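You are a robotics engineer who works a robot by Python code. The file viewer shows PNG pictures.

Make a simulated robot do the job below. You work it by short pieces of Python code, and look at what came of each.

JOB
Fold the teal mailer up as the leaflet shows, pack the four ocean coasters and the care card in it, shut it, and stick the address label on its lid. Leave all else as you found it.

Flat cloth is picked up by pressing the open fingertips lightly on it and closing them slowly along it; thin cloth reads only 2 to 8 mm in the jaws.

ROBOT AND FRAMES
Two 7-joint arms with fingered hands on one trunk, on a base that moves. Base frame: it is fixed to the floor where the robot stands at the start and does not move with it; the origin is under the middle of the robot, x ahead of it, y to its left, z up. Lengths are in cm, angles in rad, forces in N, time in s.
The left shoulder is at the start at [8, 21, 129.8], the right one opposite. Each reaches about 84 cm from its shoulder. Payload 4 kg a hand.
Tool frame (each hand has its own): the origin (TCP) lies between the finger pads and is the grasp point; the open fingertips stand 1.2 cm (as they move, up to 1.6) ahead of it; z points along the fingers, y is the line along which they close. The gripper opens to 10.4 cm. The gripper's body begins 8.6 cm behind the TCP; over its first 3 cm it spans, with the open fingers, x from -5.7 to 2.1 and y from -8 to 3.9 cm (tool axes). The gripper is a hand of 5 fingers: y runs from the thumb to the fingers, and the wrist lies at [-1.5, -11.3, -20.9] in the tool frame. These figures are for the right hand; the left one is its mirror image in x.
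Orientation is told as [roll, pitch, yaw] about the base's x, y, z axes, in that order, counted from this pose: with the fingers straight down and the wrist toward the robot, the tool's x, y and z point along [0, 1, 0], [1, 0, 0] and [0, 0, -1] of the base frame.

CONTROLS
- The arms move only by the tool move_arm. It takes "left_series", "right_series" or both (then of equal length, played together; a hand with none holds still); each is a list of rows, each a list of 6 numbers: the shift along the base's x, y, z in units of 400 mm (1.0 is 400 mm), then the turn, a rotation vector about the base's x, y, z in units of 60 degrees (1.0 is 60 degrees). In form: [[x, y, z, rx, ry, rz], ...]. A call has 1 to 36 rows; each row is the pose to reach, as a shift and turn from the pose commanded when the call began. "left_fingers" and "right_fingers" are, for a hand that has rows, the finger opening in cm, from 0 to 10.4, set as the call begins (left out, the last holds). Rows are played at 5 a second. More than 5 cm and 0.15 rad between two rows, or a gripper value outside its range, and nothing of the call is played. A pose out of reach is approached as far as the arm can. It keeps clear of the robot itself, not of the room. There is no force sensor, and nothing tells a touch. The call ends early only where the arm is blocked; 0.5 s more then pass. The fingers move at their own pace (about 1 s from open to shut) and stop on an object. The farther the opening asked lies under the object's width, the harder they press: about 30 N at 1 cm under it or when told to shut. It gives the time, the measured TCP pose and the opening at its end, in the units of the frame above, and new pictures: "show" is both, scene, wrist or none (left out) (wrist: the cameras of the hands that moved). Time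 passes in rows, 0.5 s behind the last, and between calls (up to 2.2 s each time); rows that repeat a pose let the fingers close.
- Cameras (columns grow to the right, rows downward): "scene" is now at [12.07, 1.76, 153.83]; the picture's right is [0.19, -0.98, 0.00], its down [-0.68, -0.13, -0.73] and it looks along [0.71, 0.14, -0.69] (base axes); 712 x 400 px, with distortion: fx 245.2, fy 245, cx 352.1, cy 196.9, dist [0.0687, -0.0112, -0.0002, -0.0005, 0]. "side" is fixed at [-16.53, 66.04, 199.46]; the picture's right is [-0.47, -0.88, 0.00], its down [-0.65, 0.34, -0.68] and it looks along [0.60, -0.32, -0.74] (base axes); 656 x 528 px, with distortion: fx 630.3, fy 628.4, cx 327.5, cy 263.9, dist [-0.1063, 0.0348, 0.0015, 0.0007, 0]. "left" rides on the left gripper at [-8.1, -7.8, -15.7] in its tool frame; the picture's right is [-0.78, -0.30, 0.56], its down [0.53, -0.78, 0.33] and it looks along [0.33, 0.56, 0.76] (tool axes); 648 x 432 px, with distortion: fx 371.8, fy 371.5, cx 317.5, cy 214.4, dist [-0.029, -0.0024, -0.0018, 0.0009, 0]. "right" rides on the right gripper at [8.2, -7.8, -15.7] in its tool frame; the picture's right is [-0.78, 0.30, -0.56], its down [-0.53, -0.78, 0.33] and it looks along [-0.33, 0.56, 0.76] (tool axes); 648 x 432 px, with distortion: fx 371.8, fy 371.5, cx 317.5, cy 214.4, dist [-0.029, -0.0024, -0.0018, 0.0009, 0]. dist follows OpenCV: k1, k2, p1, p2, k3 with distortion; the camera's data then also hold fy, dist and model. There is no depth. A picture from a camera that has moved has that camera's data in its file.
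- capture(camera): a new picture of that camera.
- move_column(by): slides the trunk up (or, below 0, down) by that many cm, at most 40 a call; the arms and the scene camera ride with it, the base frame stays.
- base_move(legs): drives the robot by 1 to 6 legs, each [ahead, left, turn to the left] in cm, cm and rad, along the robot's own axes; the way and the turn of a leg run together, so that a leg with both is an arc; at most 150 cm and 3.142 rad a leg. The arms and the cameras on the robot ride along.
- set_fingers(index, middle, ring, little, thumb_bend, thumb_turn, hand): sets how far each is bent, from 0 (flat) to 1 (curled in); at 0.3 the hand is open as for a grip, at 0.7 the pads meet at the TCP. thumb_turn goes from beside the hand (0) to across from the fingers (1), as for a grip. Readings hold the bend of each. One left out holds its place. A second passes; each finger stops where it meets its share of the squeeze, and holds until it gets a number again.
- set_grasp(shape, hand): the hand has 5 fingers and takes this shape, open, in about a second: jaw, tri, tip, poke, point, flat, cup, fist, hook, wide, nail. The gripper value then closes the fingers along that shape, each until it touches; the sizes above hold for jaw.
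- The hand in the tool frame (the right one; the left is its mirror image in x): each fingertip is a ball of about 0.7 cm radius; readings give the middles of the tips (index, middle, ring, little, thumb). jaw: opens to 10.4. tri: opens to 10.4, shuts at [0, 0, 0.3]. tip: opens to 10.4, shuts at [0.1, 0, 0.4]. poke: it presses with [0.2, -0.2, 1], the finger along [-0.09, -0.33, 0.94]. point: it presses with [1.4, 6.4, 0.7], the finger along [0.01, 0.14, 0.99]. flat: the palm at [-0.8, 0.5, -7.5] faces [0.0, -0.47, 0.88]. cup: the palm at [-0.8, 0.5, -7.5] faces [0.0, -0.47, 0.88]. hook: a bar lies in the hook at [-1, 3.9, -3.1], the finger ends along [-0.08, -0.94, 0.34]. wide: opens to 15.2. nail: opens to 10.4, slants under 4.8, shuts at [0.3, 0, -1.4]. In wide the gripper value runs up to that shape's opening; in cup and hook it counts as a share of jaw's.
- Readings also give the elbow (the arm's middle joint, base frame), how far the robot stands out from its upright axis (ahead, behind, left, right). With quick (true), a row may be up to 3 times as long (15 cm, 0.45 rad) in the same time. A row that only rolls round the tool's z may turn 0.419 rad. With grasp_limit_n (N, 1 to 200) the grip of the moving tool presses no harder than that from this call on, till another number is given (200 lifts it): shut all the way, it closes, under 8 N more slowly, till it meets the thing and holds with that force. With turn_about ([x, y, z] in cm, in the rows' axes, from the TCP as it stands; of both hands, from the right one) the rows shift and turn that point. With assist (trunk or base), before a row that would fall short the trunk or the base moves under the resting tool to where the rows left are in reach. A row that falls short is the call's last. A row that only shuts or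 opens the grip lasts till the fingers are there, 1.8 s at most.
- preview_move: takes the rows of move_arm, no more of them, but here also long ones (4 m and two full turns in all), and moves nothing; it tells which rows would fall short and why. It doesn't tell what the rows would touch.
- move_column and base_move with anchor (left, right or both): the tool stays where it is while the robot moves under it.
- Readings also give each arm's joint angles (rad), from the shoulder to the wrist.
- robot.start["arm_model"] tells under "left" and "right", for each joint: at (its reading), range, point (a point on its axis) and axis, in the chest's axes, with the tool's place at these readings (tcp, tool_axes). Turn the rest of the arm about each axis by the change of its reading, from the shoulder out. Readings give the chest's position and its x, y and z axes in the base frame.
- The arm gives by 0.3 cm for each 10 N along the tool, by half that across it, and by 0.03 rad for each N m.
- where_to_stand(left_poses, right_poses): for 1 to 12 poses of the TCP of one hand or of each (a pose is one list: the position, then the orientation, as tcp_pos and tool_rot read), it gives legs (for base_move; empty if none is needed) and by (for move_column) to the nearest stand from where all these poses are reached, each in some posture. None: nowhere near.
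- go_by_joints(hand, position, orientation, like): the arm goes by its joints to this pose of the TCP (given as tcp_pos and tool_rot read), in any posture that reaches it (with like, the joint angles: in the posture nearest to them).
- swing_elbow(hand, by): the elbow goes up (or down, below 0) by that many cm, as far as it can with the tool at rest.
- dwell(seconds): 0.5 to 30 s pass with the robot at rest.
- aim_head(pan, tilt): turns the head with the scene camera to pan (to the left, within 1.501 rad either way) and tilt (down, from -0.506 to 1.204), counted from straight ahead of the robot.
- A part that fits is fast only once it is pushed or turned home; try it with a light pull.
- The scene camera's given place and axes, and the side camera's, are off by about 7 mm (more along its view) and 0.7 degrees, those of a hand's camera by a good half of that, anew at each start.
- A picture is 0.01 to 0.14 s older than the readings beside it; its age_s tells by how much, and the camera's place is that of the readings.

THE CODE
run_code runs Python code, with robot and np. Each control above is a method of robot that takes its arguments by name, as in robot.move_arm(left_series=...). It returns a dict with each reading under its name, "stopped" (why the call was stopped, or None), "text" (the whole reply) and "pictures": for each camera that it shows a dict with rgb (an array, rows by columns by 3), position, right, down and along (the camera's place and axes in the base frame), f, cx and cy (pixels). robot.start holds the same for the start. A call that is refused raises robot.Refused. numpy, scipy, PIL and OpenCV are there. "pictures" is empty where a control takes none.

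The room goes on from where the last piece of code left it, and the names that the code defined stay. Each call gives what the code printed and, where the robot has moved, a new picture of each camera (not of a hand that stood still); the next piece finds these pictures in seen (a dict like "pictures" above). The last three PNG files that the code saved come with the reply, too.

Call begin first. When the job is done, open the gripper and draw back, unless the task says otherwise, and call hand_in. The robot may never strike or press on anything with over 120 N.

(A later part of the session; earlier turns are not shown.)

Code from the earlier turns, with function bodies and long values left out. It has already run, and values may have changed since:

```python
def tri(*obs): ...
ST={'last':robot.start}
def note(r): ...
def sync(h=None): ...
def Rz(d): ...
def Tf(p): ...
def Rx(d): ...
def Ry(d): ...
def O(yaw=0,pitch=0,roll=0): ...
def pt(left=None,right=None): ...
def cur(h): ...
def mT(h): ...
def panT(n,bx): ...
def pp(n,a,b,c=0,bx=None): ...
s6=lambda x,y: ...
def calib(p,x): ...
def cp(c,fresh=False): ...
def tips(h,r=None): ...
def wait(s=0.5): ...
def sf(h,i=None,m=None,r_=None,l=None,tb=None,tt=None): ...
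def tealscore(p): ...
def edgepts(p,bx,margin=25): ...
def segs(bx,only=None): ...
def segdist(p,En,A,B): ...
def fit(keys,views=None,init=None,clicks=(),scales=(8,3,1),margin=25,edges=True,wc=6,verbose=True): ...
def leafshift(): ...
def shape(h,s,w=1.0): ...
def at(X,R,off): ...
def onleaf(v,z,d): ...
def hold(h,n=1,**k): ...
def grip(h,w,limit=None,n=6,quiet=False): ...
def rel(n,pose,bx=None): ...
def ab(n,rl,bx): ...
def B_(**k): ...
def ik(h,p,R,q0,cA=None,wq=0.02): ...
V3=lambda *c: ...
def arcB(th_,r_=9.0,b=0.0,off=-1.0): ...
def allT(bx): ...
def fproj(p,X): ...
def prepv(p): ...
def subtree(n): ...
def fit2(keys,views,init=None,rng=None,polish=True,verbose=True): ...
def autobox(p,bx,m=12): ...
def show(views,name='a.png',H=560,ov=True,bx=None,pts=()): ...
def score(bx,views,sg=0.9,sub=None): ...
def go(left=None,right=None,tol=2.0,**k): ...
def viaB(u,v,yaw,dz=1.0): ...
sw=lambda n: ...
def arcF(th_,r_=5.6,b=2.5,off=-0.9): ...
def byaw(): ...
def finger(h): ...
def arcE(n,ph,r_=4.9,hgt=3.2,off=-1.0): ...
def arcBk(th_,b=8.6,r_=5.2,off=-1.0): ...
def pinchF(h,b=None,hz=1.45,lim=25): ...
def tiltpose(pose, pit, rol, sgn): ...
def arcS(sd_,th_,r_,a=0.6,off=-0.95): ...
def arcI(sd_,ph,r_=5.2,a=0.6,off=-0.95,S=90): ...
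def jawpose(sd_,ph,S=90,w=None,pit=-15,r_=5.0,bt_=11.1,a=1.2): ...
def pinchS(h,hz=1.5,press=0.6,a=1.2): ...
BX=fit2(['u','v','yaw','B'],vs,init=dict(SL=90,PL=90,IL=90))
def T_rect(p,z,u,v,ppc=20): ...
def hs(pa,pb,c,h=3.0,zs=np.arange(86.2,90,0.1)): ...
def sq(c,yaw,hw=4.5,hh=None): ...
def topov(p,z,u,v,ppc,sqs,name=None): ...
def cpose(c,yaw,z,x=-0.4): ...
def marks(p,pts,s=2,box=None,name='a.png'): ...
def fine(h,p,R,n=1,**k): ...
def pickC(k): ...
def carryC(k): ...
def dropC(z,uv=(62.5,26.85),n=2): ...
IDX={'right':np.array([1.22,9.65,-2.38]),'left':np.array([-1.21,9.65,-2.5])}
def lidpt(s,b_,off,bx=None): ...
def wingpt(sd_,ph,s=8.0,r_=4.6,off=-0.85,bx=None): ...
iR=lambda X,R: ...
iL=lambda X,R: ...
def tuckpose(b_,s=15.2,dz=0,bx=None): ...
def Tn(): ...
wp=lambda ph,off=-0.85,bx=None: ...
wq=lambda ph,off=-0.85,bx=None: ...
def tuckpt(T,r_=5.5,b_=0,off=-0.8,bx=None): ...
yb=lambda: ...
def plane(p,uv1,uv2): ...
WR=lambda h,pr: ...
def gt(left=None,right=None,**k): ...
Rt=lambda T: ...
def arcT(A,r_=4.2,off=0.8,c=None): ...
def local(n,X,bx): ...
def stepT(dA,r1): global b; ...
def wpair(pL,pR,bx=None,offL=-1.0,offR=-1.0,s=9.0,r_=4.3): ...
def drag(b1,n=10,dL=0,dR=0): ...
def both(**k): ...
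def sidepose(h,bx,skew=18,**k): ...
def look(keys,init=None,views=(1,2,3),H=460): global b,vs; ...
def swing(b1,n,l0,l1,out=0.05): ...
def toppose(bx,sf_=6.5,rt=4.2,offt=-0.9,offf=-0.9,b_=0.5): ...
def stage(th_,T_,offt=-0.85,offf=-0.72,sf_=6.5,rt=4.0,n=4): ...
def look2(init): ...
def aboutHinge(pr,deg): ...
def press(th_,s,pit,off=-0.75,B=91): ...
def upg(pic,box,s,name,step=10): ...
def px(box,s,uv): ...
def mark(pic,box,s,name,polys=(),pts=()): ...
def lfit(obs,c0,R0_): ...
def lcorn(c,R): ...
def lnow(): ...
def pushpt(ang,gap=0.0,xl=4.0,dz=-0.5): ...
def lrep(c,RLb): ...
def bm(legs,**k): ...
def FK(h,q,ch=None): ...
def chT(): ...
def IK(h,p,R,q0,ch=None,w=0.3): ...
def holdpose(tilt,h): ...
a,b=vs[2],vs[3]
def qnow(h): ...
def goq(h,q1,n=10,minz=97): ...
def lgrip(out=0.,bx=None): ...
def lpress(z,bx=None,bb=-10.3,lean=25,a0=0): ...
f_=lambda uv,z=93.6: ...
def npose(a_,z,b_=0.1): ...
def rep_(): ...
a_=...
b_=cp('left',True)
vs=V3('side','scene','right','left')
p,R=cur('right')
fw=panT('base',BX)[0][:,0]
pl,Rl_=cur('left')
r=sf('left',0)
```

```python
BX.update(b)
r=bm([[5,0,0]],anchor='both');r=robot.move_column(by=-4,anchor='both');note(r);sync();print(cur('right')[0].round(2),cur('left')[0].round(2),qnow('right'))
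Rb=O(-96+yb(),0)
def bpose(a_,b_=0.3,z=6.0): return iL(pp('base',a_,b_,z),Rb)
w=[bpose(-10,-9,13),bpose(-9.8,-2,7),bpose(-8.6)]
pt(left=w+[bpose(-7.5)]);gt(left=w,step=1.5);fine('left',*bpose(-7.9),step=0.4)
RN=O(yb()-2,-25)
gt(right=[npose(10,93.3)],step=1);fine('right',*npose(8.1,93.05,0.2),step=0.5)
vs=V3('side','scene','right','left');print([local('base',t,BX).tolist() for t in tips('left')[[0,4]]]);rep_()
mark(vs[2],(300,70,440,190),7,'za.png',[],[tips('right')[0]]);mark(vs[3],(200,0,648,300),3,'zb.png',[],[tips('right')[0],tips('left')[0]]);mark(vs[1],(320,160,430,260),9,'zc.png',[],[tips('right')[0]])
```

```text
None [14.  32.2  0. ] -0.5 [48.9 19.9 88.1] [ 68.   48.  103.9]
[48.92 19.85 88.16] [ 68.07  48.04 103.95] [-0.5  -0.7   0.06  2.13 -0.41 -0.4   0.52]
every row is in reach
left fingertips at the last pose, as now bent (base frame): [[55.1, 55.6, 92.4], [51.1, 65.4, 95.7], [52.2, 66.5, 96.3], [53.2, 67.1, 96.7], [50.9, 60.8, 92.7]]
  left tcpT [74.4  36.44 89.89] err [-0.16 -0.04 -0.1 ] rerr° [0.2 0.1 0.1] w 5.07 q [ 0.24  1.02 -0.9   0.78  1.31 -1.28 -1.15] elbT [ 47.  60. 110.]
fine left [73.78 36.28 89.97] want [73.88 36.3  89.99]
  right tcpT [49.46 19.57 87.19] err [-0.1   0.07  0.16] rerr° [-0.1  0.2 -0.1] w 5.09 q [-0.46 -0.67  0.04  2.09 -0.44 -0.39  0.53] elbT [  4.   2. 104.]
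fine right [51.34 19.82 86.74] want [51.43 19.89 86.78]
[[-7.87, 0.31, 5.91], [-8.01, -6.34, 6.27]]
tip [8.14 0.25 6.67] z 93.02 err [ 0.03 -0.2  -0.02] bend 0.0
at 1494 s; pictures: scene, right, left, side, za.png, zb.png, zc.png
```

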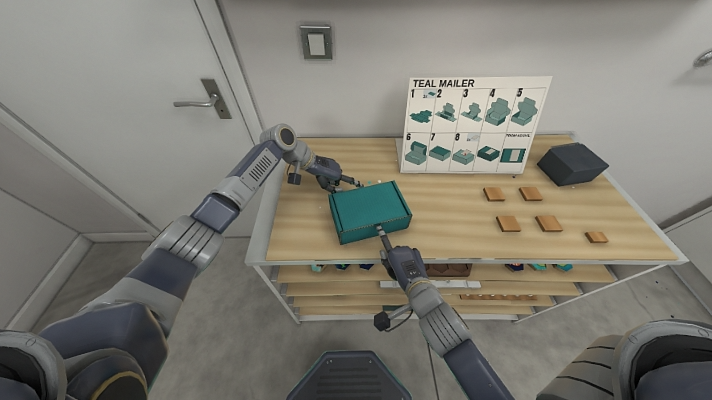

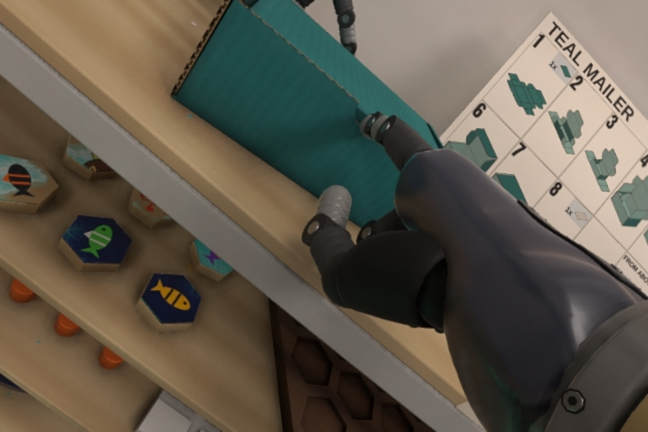

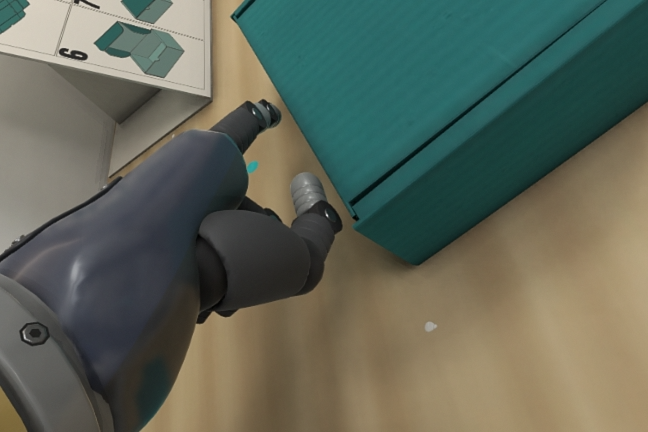

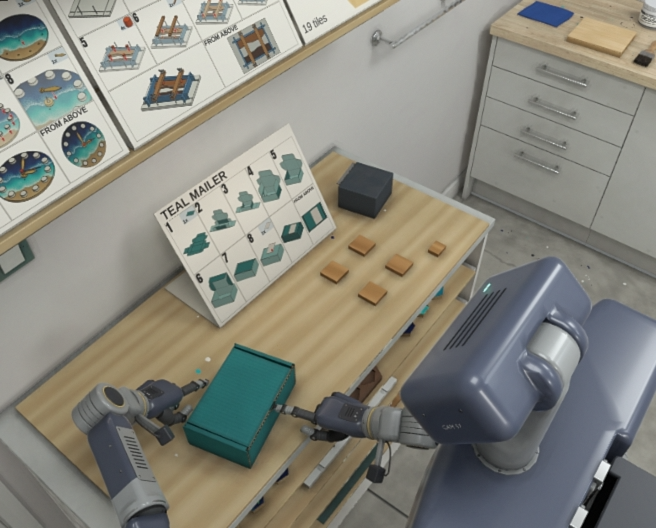

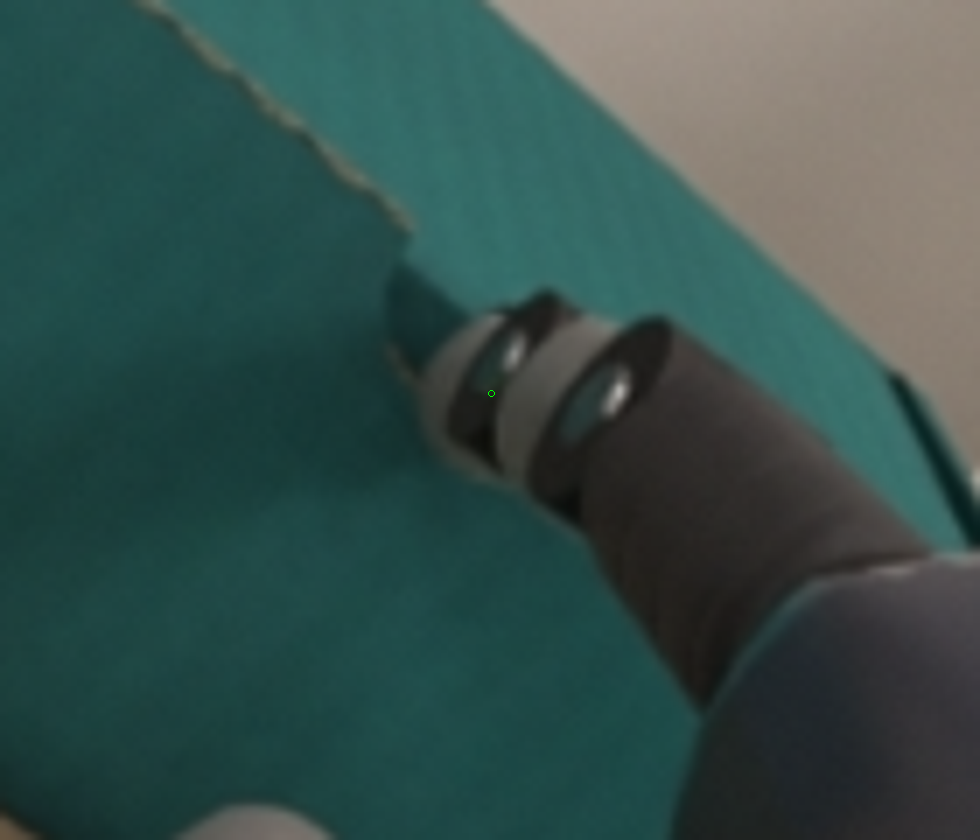

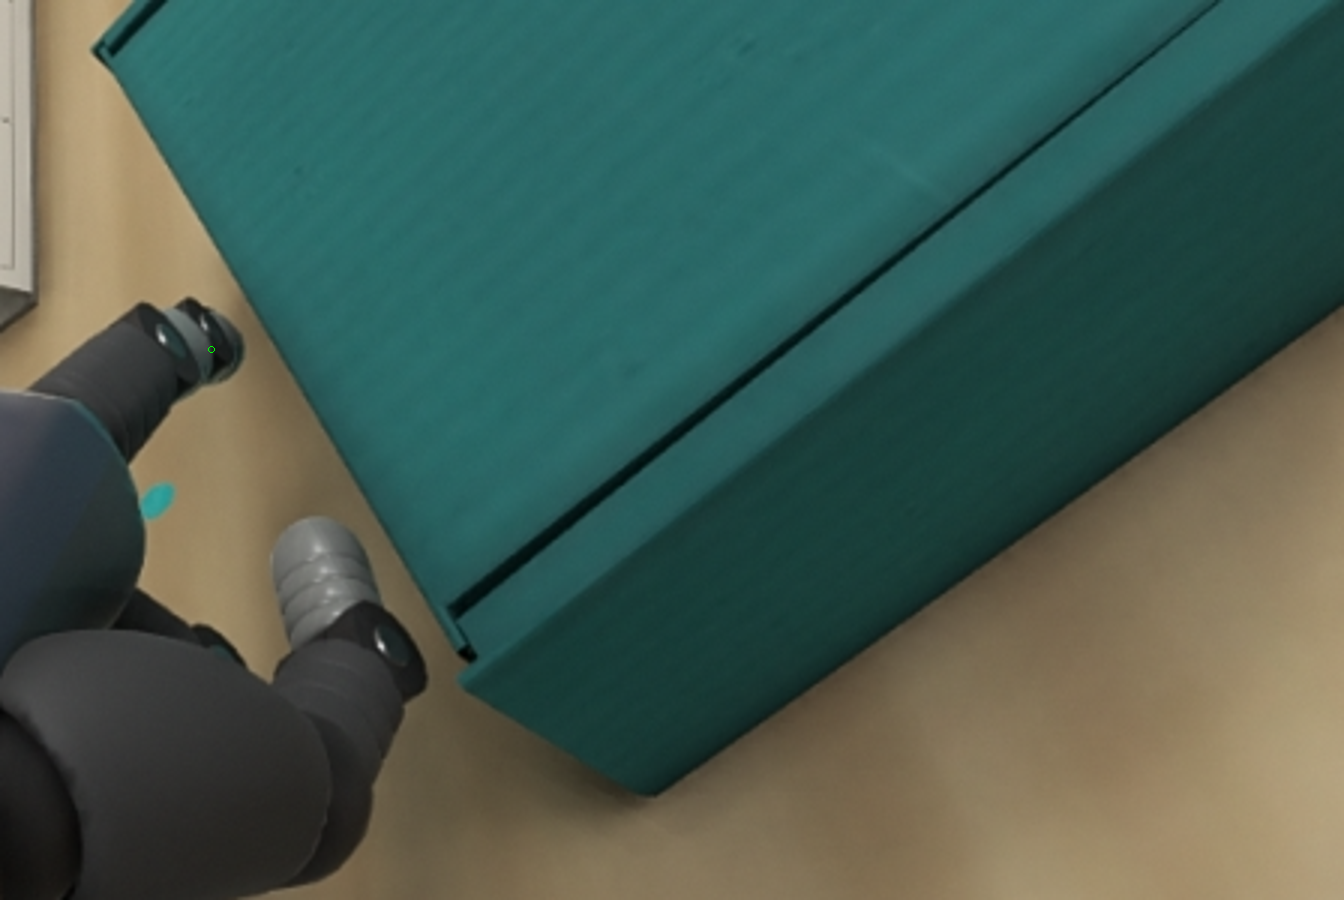

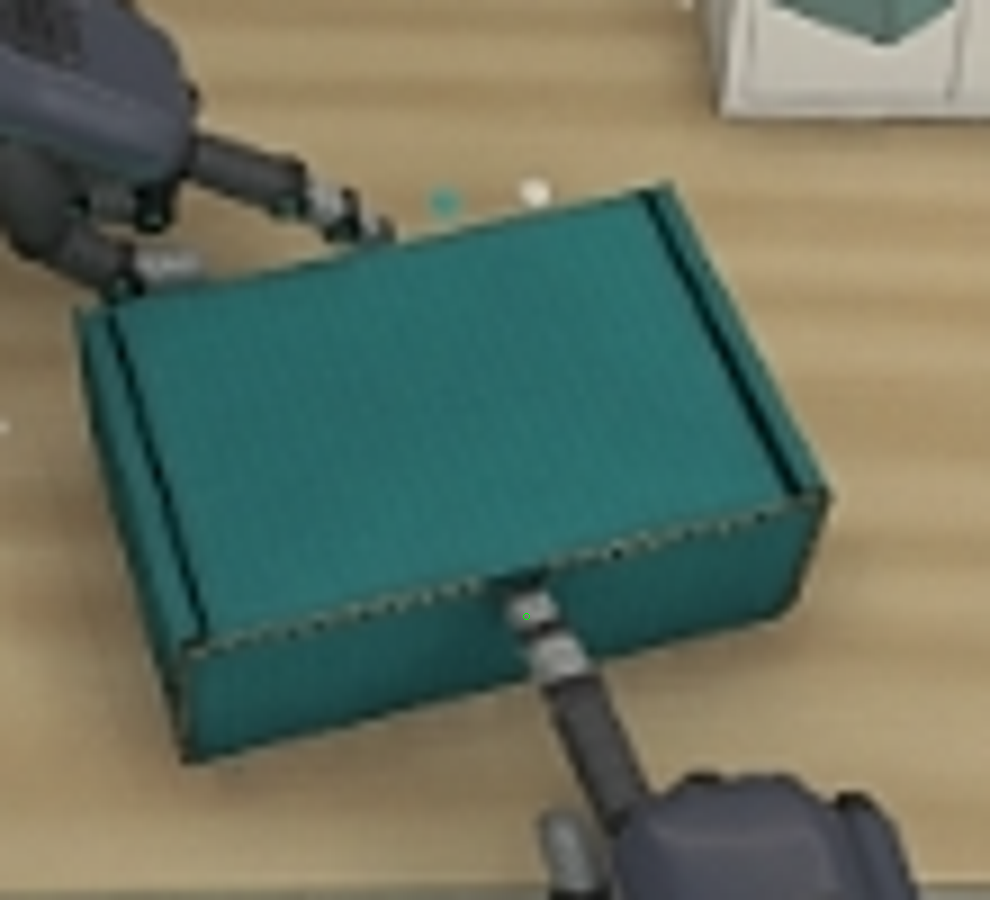

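```python
def rep2():
    Rm=panT('base',BX)[0]
    print('R',local('base',tips('right')[0],BX),'err',((mT('right')[0]-cur('right')[0])@Rm).round(2),'| L',local('base',tips('left')[0],BX),'err',((mT('left')[0]-cur('left')[0])@Rm).round(2))
for al,ar in ((-7.3,7.3),(-7.0,6.95),(-6.7,6.7),(-6.4,6.5)):
    gt(left=[bpose(al)],right=[npose(ar,93.0,0.2)],step=0.15,quiet=True);rep2()
a_=cp('right',True);mark(a_,(150,0,450,230),4,'z0.png',[],[tips('right')[0]])
gt(right=[npose(6.5,93.7,0.2),npose(6.45,94.6,0.2)],step=0.15,quiet=True);rep2()
vs=V3('side','scene','right','left')
mark(vs[2],(150,0,450,230),4,'za.png',[],[tips('right')[0]]);mark(vs[1],(320,160,430,260),9,'zc.png',[],[tips('right')[0]])
```

```text
R [7.17 0.14 6.6 ] err [ 0.01 -0.07 -0.03] | L [-7.26  0.29  5.93] err [ 0.05 -0.01 -0.05]
R [ 7.04 -0.    6.54] err [ 0.1  -0.2   0.06] | L [-7.25  0.37  6.07] err [-0.04  0.03 -0.06]
R [7.07 0.25 6.66] err [ 0.25 -0.02 -0.05] | L [-7.25  0.19  5.99] err [-0.18 -0.1   0.08]
R [6.84 0.13 6.52] err [ 0.19 -0.17  0.06] | L [-7.28  0.25  6.37] err [-0.37 -0.32  0.06]
R [6.93 0.34 6.82] err [ 0.01  0.08 -0.  ] | L [-7.2   0.37  6.14] err [-0.45 -0.2  -0.03]
at 1502 s; pictures: scene, right, left, side, z0.png, za.png, zc.png
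```

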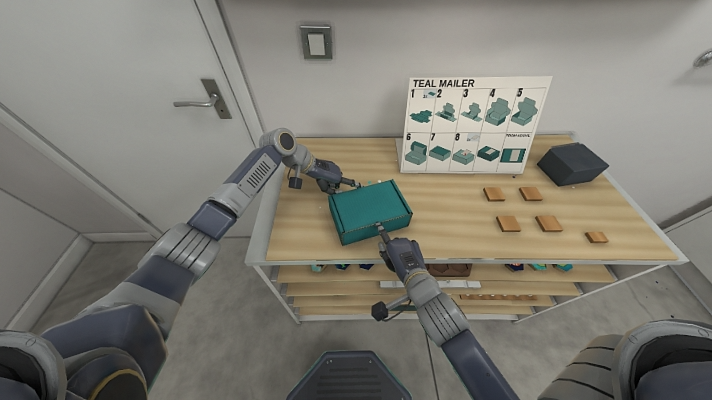

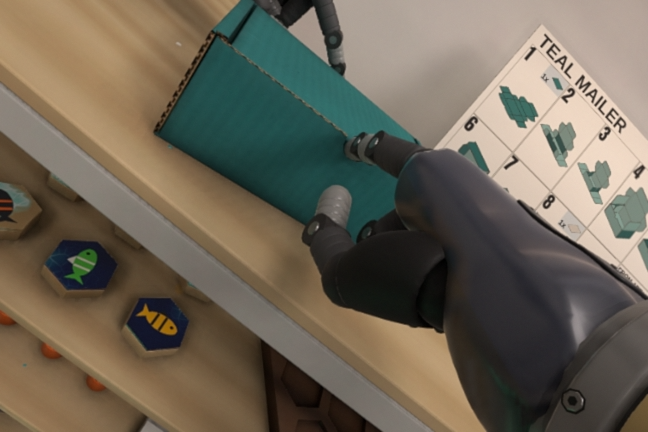

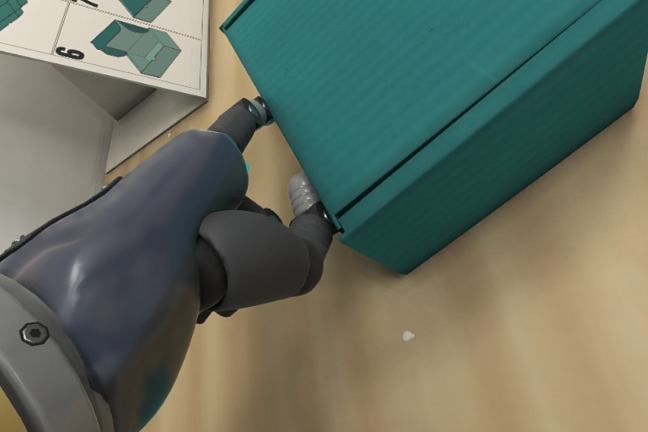

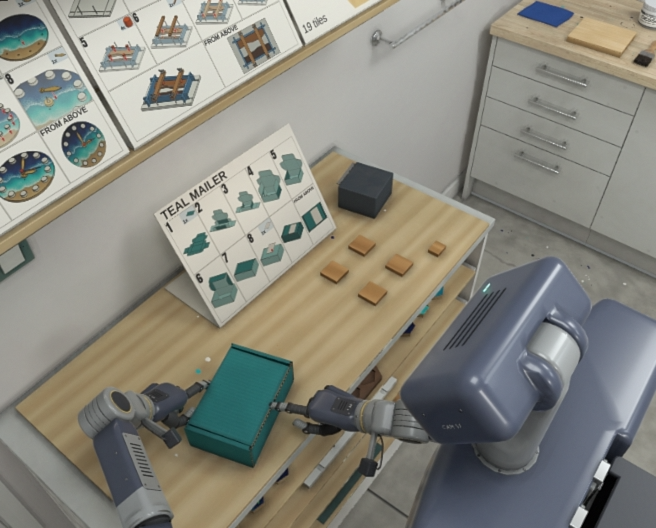

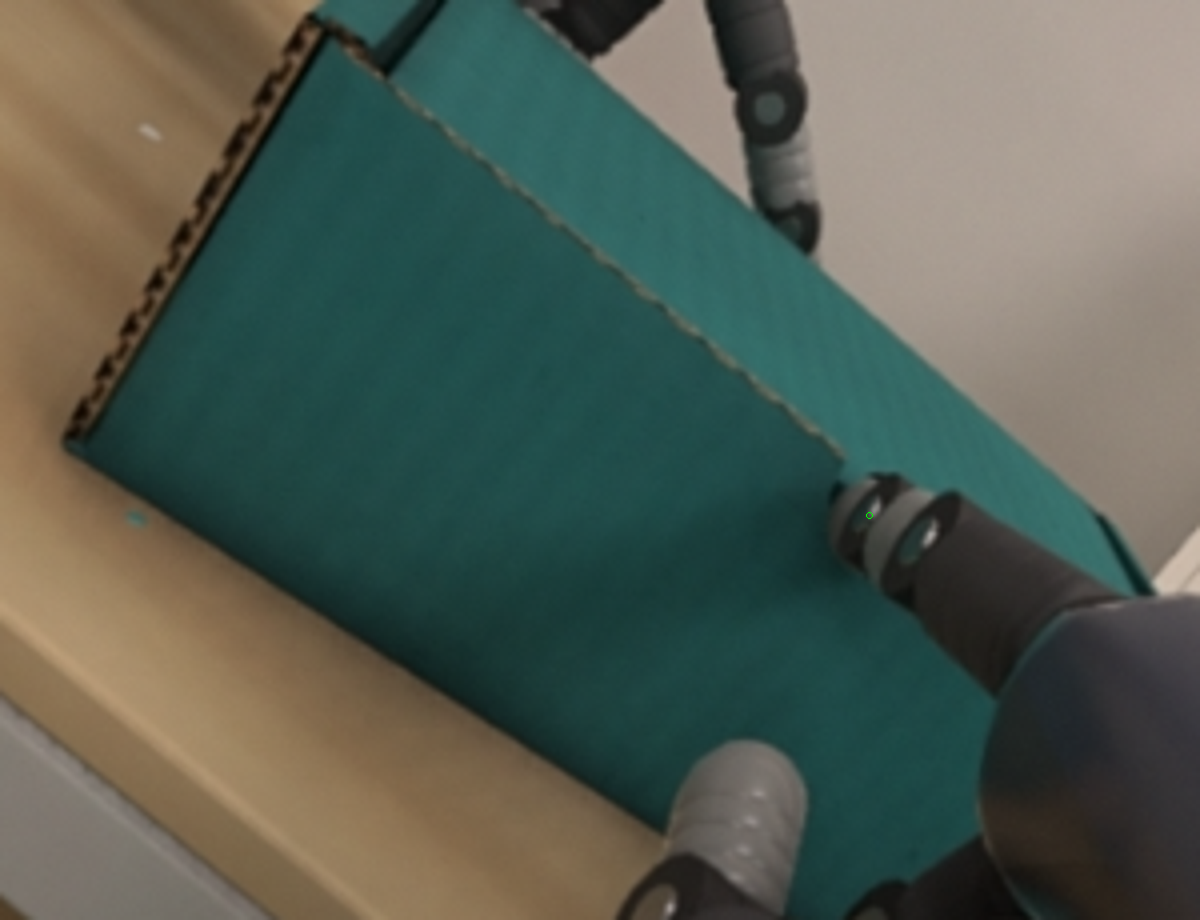

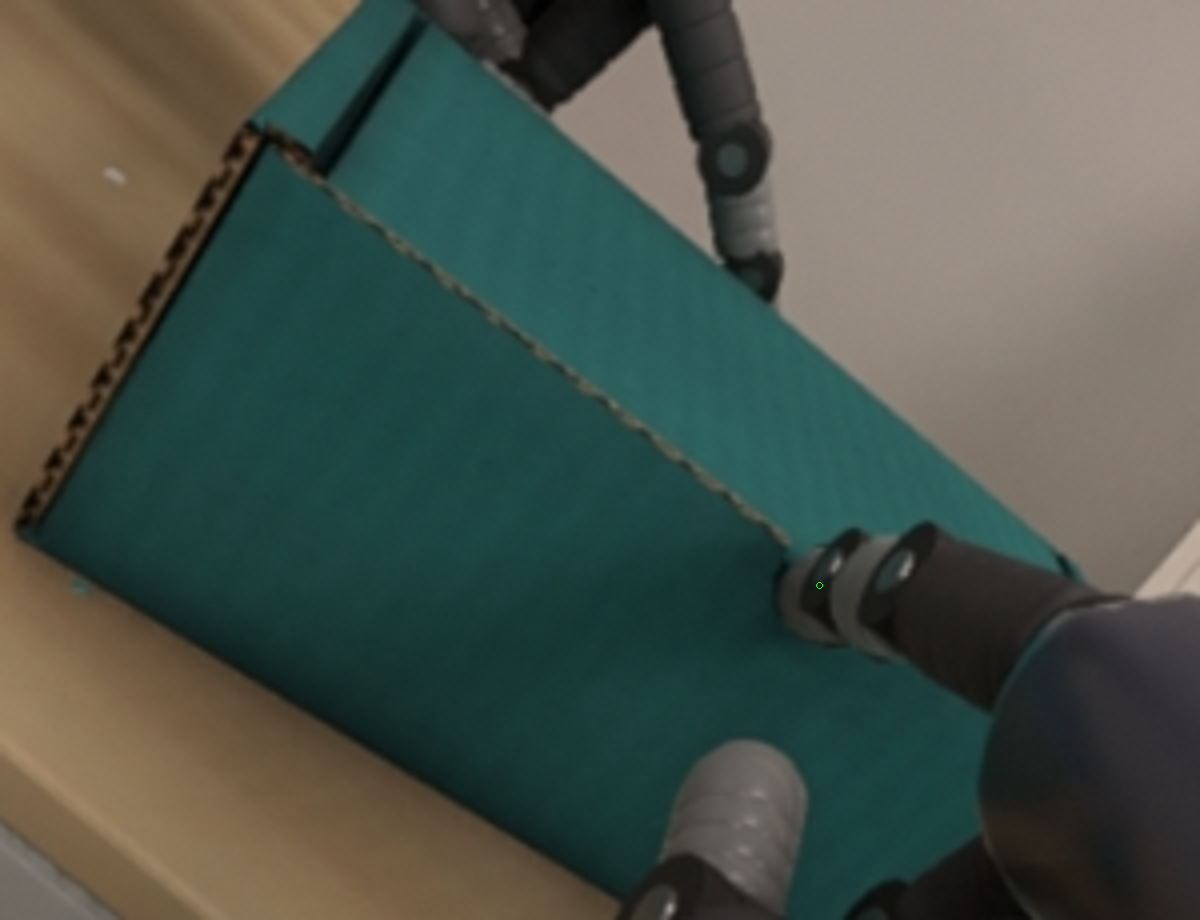

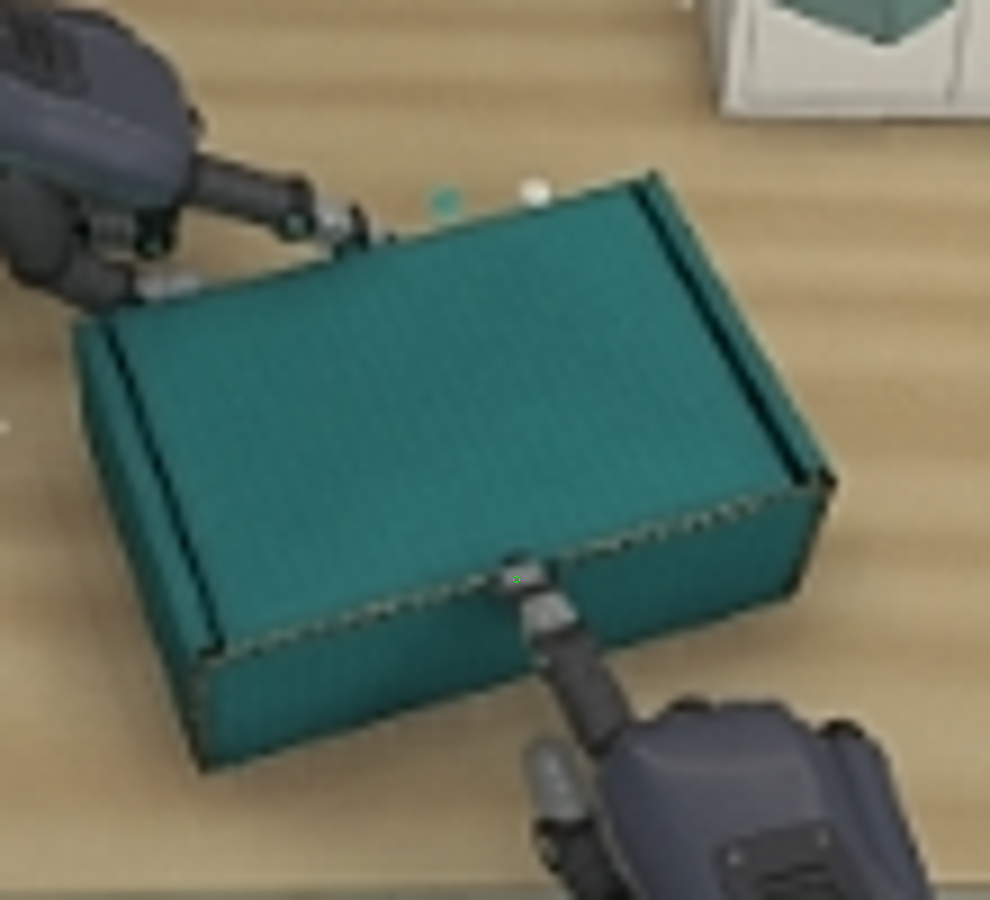

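```python
fw=panT('base',BX)[0][:,0]
p,R=cur('right');pl,Rl_=cur('left')
gt(right=[(p+1.0*fw-[0,0,0.8],R),(p+4*fw,R)],left=[(pl-0.6*fw,Rl_),(pl-0.7*fw,Rl_)],step=0.5)
sf('right',0);r=sf('right',0);IR=np.array(r['right_fingertips'][0]);print(IR)
look(['u','v','yaw','B'],init=dict(yaw=-162),views=(0,2,3));BX.update(b)
def fingerR(head,down,roll):
    # index direction by heading / dip; roll 0 = palm down, 90 = palm to the left, 180 = palm up
    return Rz(head)@Ry(down)@Rx(roll)@O(0,-41.3)
RN=fingerR(yb()-22,12,90);print(RN.round(2),WR('right',npose(8,93)))
way=[at(pp('base',13,0,10),fingerR(yb()-10,16,45),IR),npose(11,94.5)]
pt(right=way+[npose(7,93),npose(6.5,98)])
```

```text
left tcpT [73.04 36.18 90.05] err [-0.07  0.08  0.06] rerr° [ 0.3 -0.1  0.1] w 5.08 q [ 0.27  0.98 -0.91  0.87  1.28 -1.28 -1.1 ] elbT [ 45.  60. 109.]
  right tcpT [49.12 19.25 88.32] err [-0.03 -0.04 -0.01] rerr° [ 0.   0.1 -0. ] w 5.0 q [-0.46 -0.69  0.04  2.14 -0.41 -0.41  0.5 ] elbT [  3.   1. 104.]
[ 1.14  9.61 -2.4 ]
{'u': 66.19, 'v': 24.73, 'yaw': -164.24, 'B': 93.57} score 337
side box (171, 331, 306, 480) scale 3.09 x0 0
right box (0, 0, 648, 432) scale 1.06 x0 421
left box (0, 0, 648, 432) scale 1.06 x0 1115
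left [[-12.74, 0.16, 0.92], [-9.23, -9.75, -2.06], [-12.53, -6.4, 0.74]]
right [[-30.11, -0.06, -1.97], [-41.07, 1.49, -1.24], [-36.26, -1.02, 0.19]]
[[ 0.21  0.66  0.72]
 [-0.02 -0.74  0.68]
 [ 0.98 -0.16 -0.14]] [30.81 25.39 96.22]
every row is in reach
right fingertips at the last pose, as now bent (base frame): [[44.2, 46.6, 98.0], [33.2, 47.2, 98.0], [32.5, 46.8, 96.6], [32.1, 46.3, 95.5], [38.3, 48.8, 99.7]]
at 1506 s; pictures: scene, right, left, side, a.png
```

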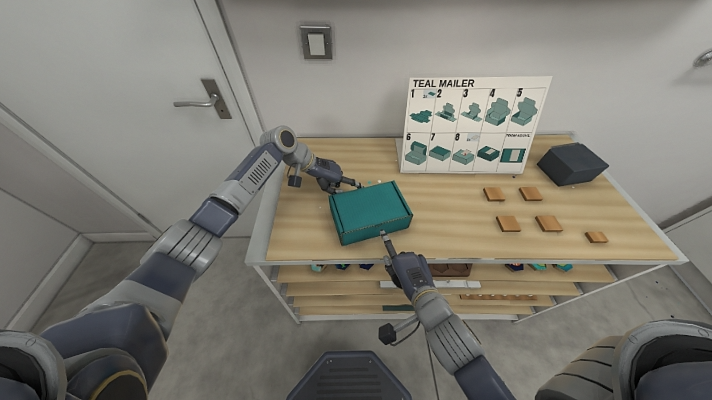

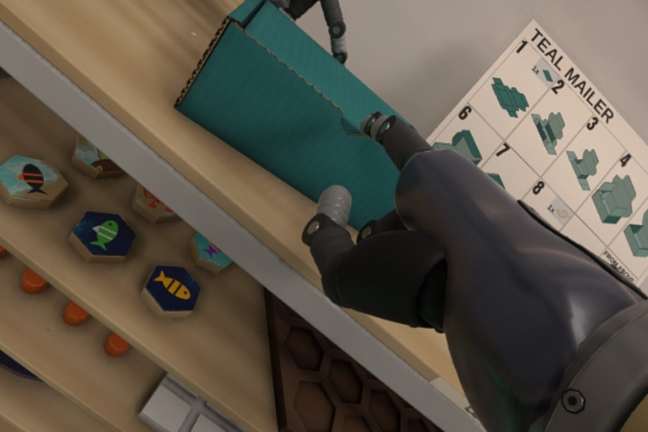

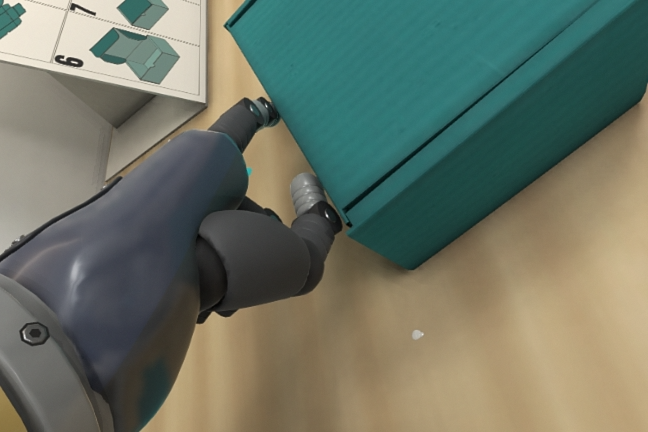

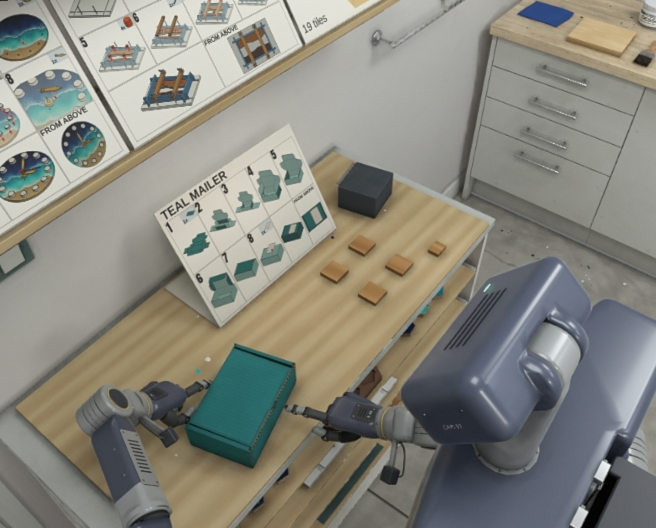

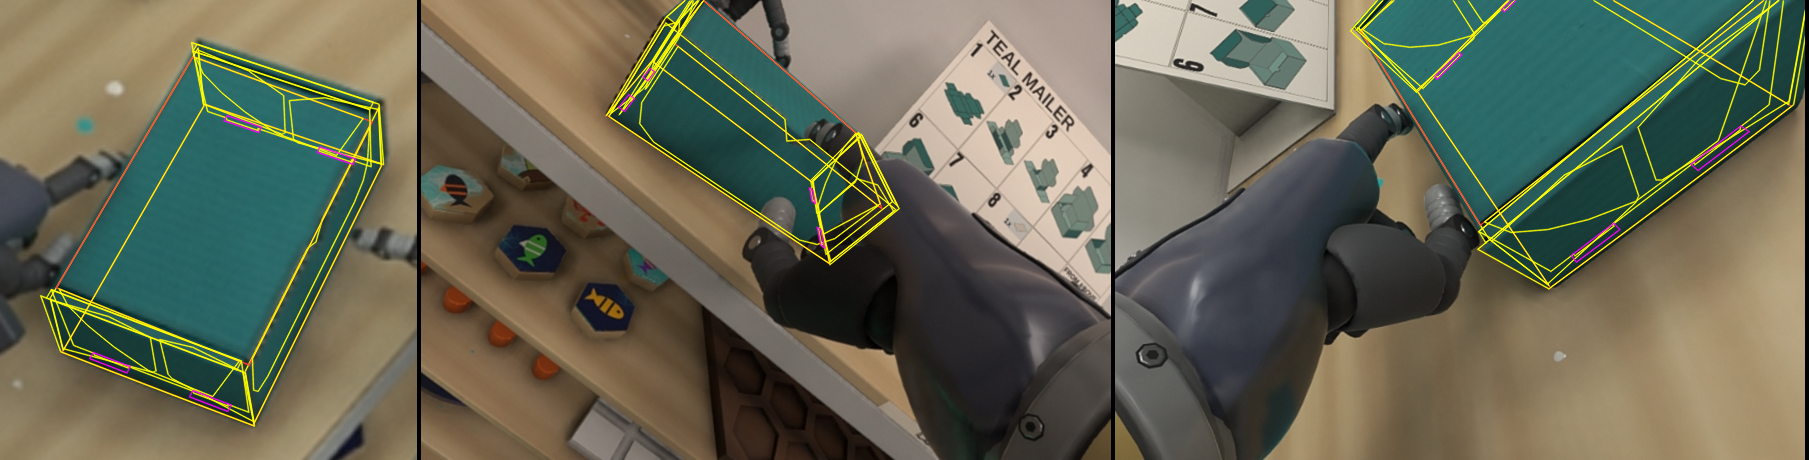

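```python
gt(right=way,step=1.5,rstep=0.12)
gt(right=[npose(9.5,93.2)],step=1);fine('right',*npose(8.1,93.0,0.1),step=0.5)
vs=V3('side','scene','right','left');rep2()
mark(vs[2],(200,0,500,230),4,'za.png',[],[tips('right')[0],pp('F',12.7,0,0)]);mark(vs[1],(320,160,430,260),9,'zc.png',[],[tips('right')[0]])
```

```text
right tcpT [50.88 30.61 94.52] err [ 0.08  0.24 -0.04] rerr° [ 0.   0.1 -0.2] w 5.07 q [ 0.39 -0.84 -0.64  1.88  0.26  0.23  0.9 ] elbT [ -0.  18. 107.]
  right tcpT [52.28 31.09 93.18] err [ 0.03  0.32 -0.08] rerr° [-0.1  0.  -0.2] w 5.07 q [ 0.38 -0.75 -0.67  1.81  0.5   0.25  0.71] elbT [  2.  18. 105.]
fine right [53.61 31.14 93.08] want [53.59 31.16 93.06]
R [8.08 0.06 6.77] err [-0.05 -0.08 -0.12] | L [-7.39  0.21  6.18] err [ 0.   -0.05  0.01]
at 1513 s; pictures: scene, right, side, za.png, zc.png
```

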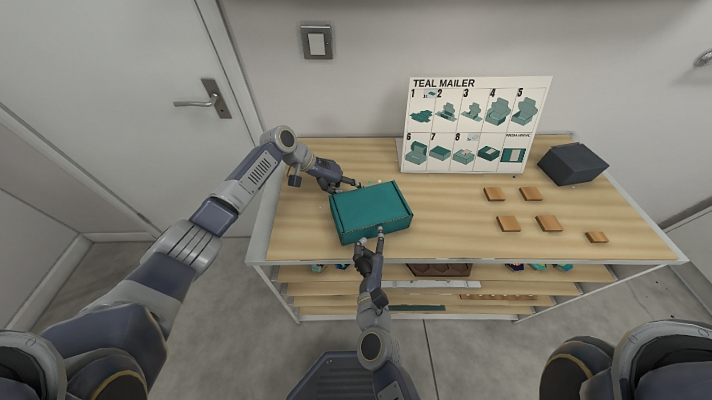

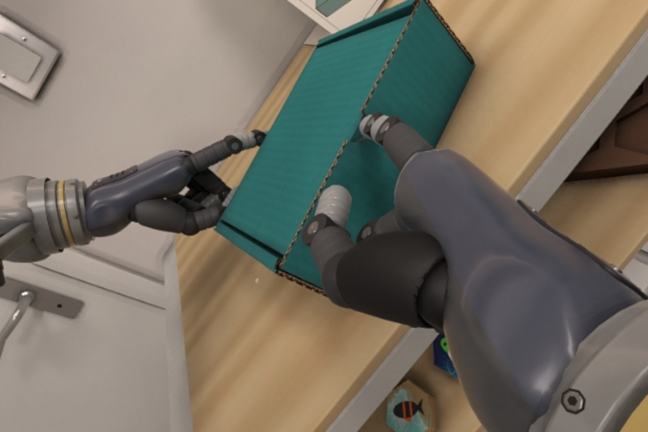

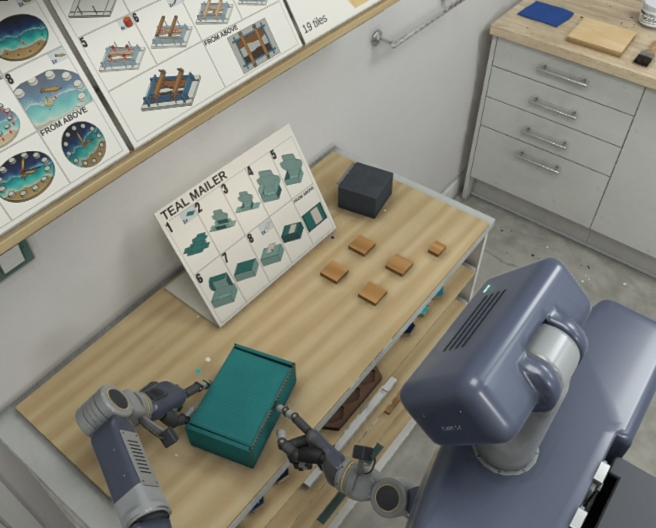

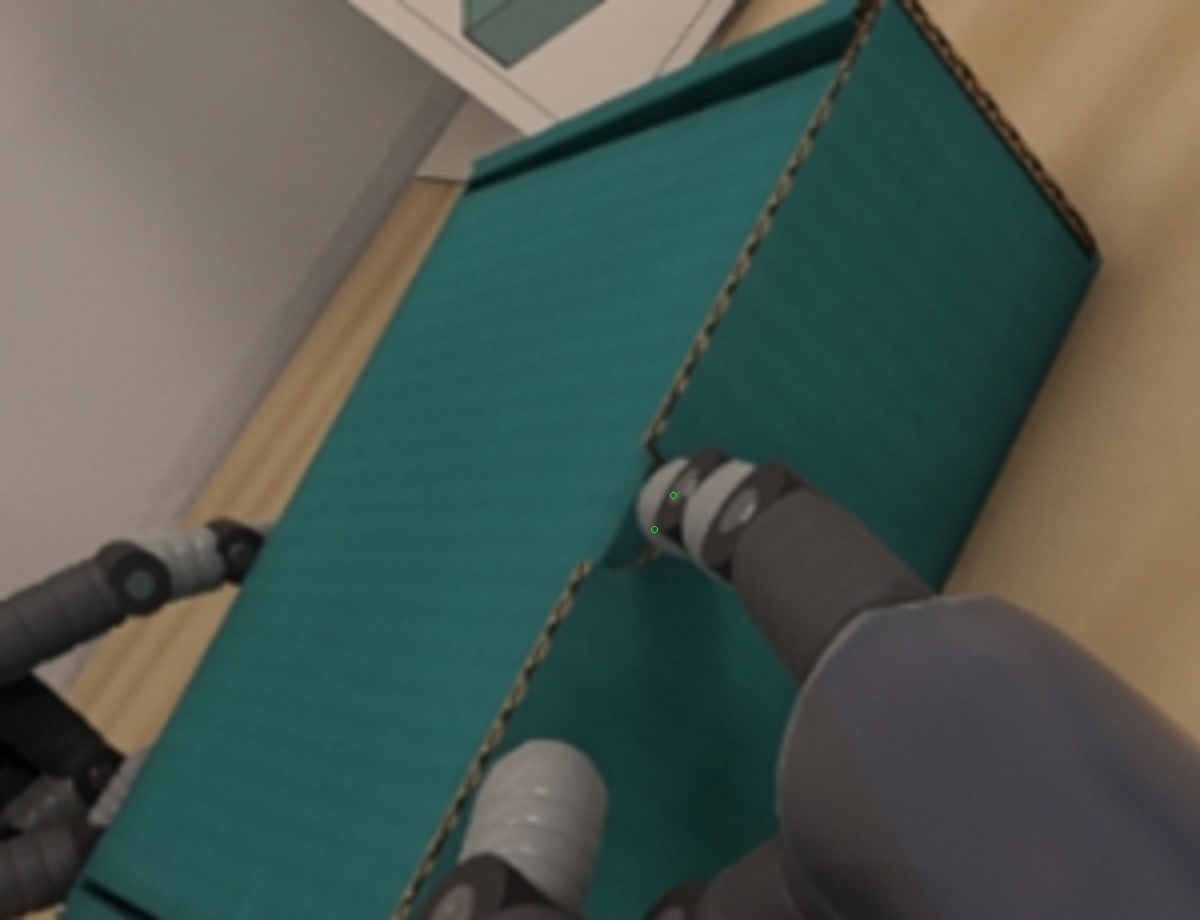

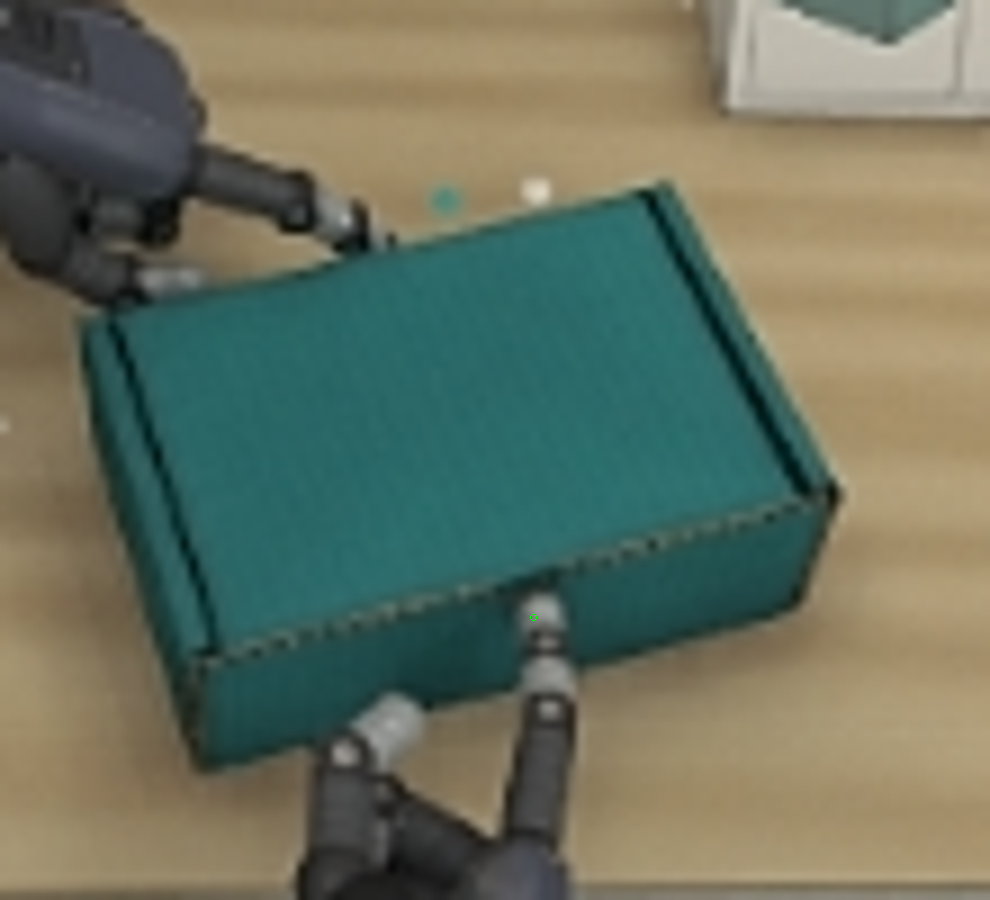

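```python
Rb=O(-98+yb(),0)
for al,ar in ((-7.2,7.3),(-6.95,6.9),(-6.75,6.6),(-6.55,6.35)):
    gt(left=[bpose(al)],right=[npose(ar,92.9,0.1)],step=0.15,quiet=True);rep2()
a_=cp('right',True);mark(a_,(200,0,500,230),4,'z0.png',[],[tips('right')[0]])
gt(right=[npose(6.35,93.7,0.1),npose(6.3,94.6,0.1)],step=0.15,quiet=True);rep2()
vs=V3('side','scene','right','left')
mark(vs[2],(200,0,500,300),4,'za.png',[],[tips('right')[0]]);mark(vs[1],(320,160,430,260),9,'zc.png',[],[tips('right')[0]])
```

```text
R [ 7.32 -0.09  6.85] err [ 0.04 -0.12  0.2 ] | L [-7.27  0.4   6.07] err [ 0.01  0.12 -0.04]
R [7.22 0.24 6.64] err [ 0.04 -0.09  0.03] | L [-7.06  0.44  6.07] err [ 0.08 -0.01 -0.01]
R [7.16 0.5  6.67] err [ 0.26 -0.03  0.05] | L [-7.24  0.26  6.06] err [-0.2  -0.02  0.14]
R [7.06 0.6  6.8 ] err [ 0.17 -0.04  0.03] | L [-7.22  0.61  6.32] err [-0.34  0.06  0.05]
R [6.25 0.11 8.22] err [-0.11 -0.1  -0.05] | L [-6.51  0.32  5.99] err [ 0.09  0.09 -0.08]
at 1521 s; pictures: scene, right, left, side, z0.png, za.png, zc.png
```

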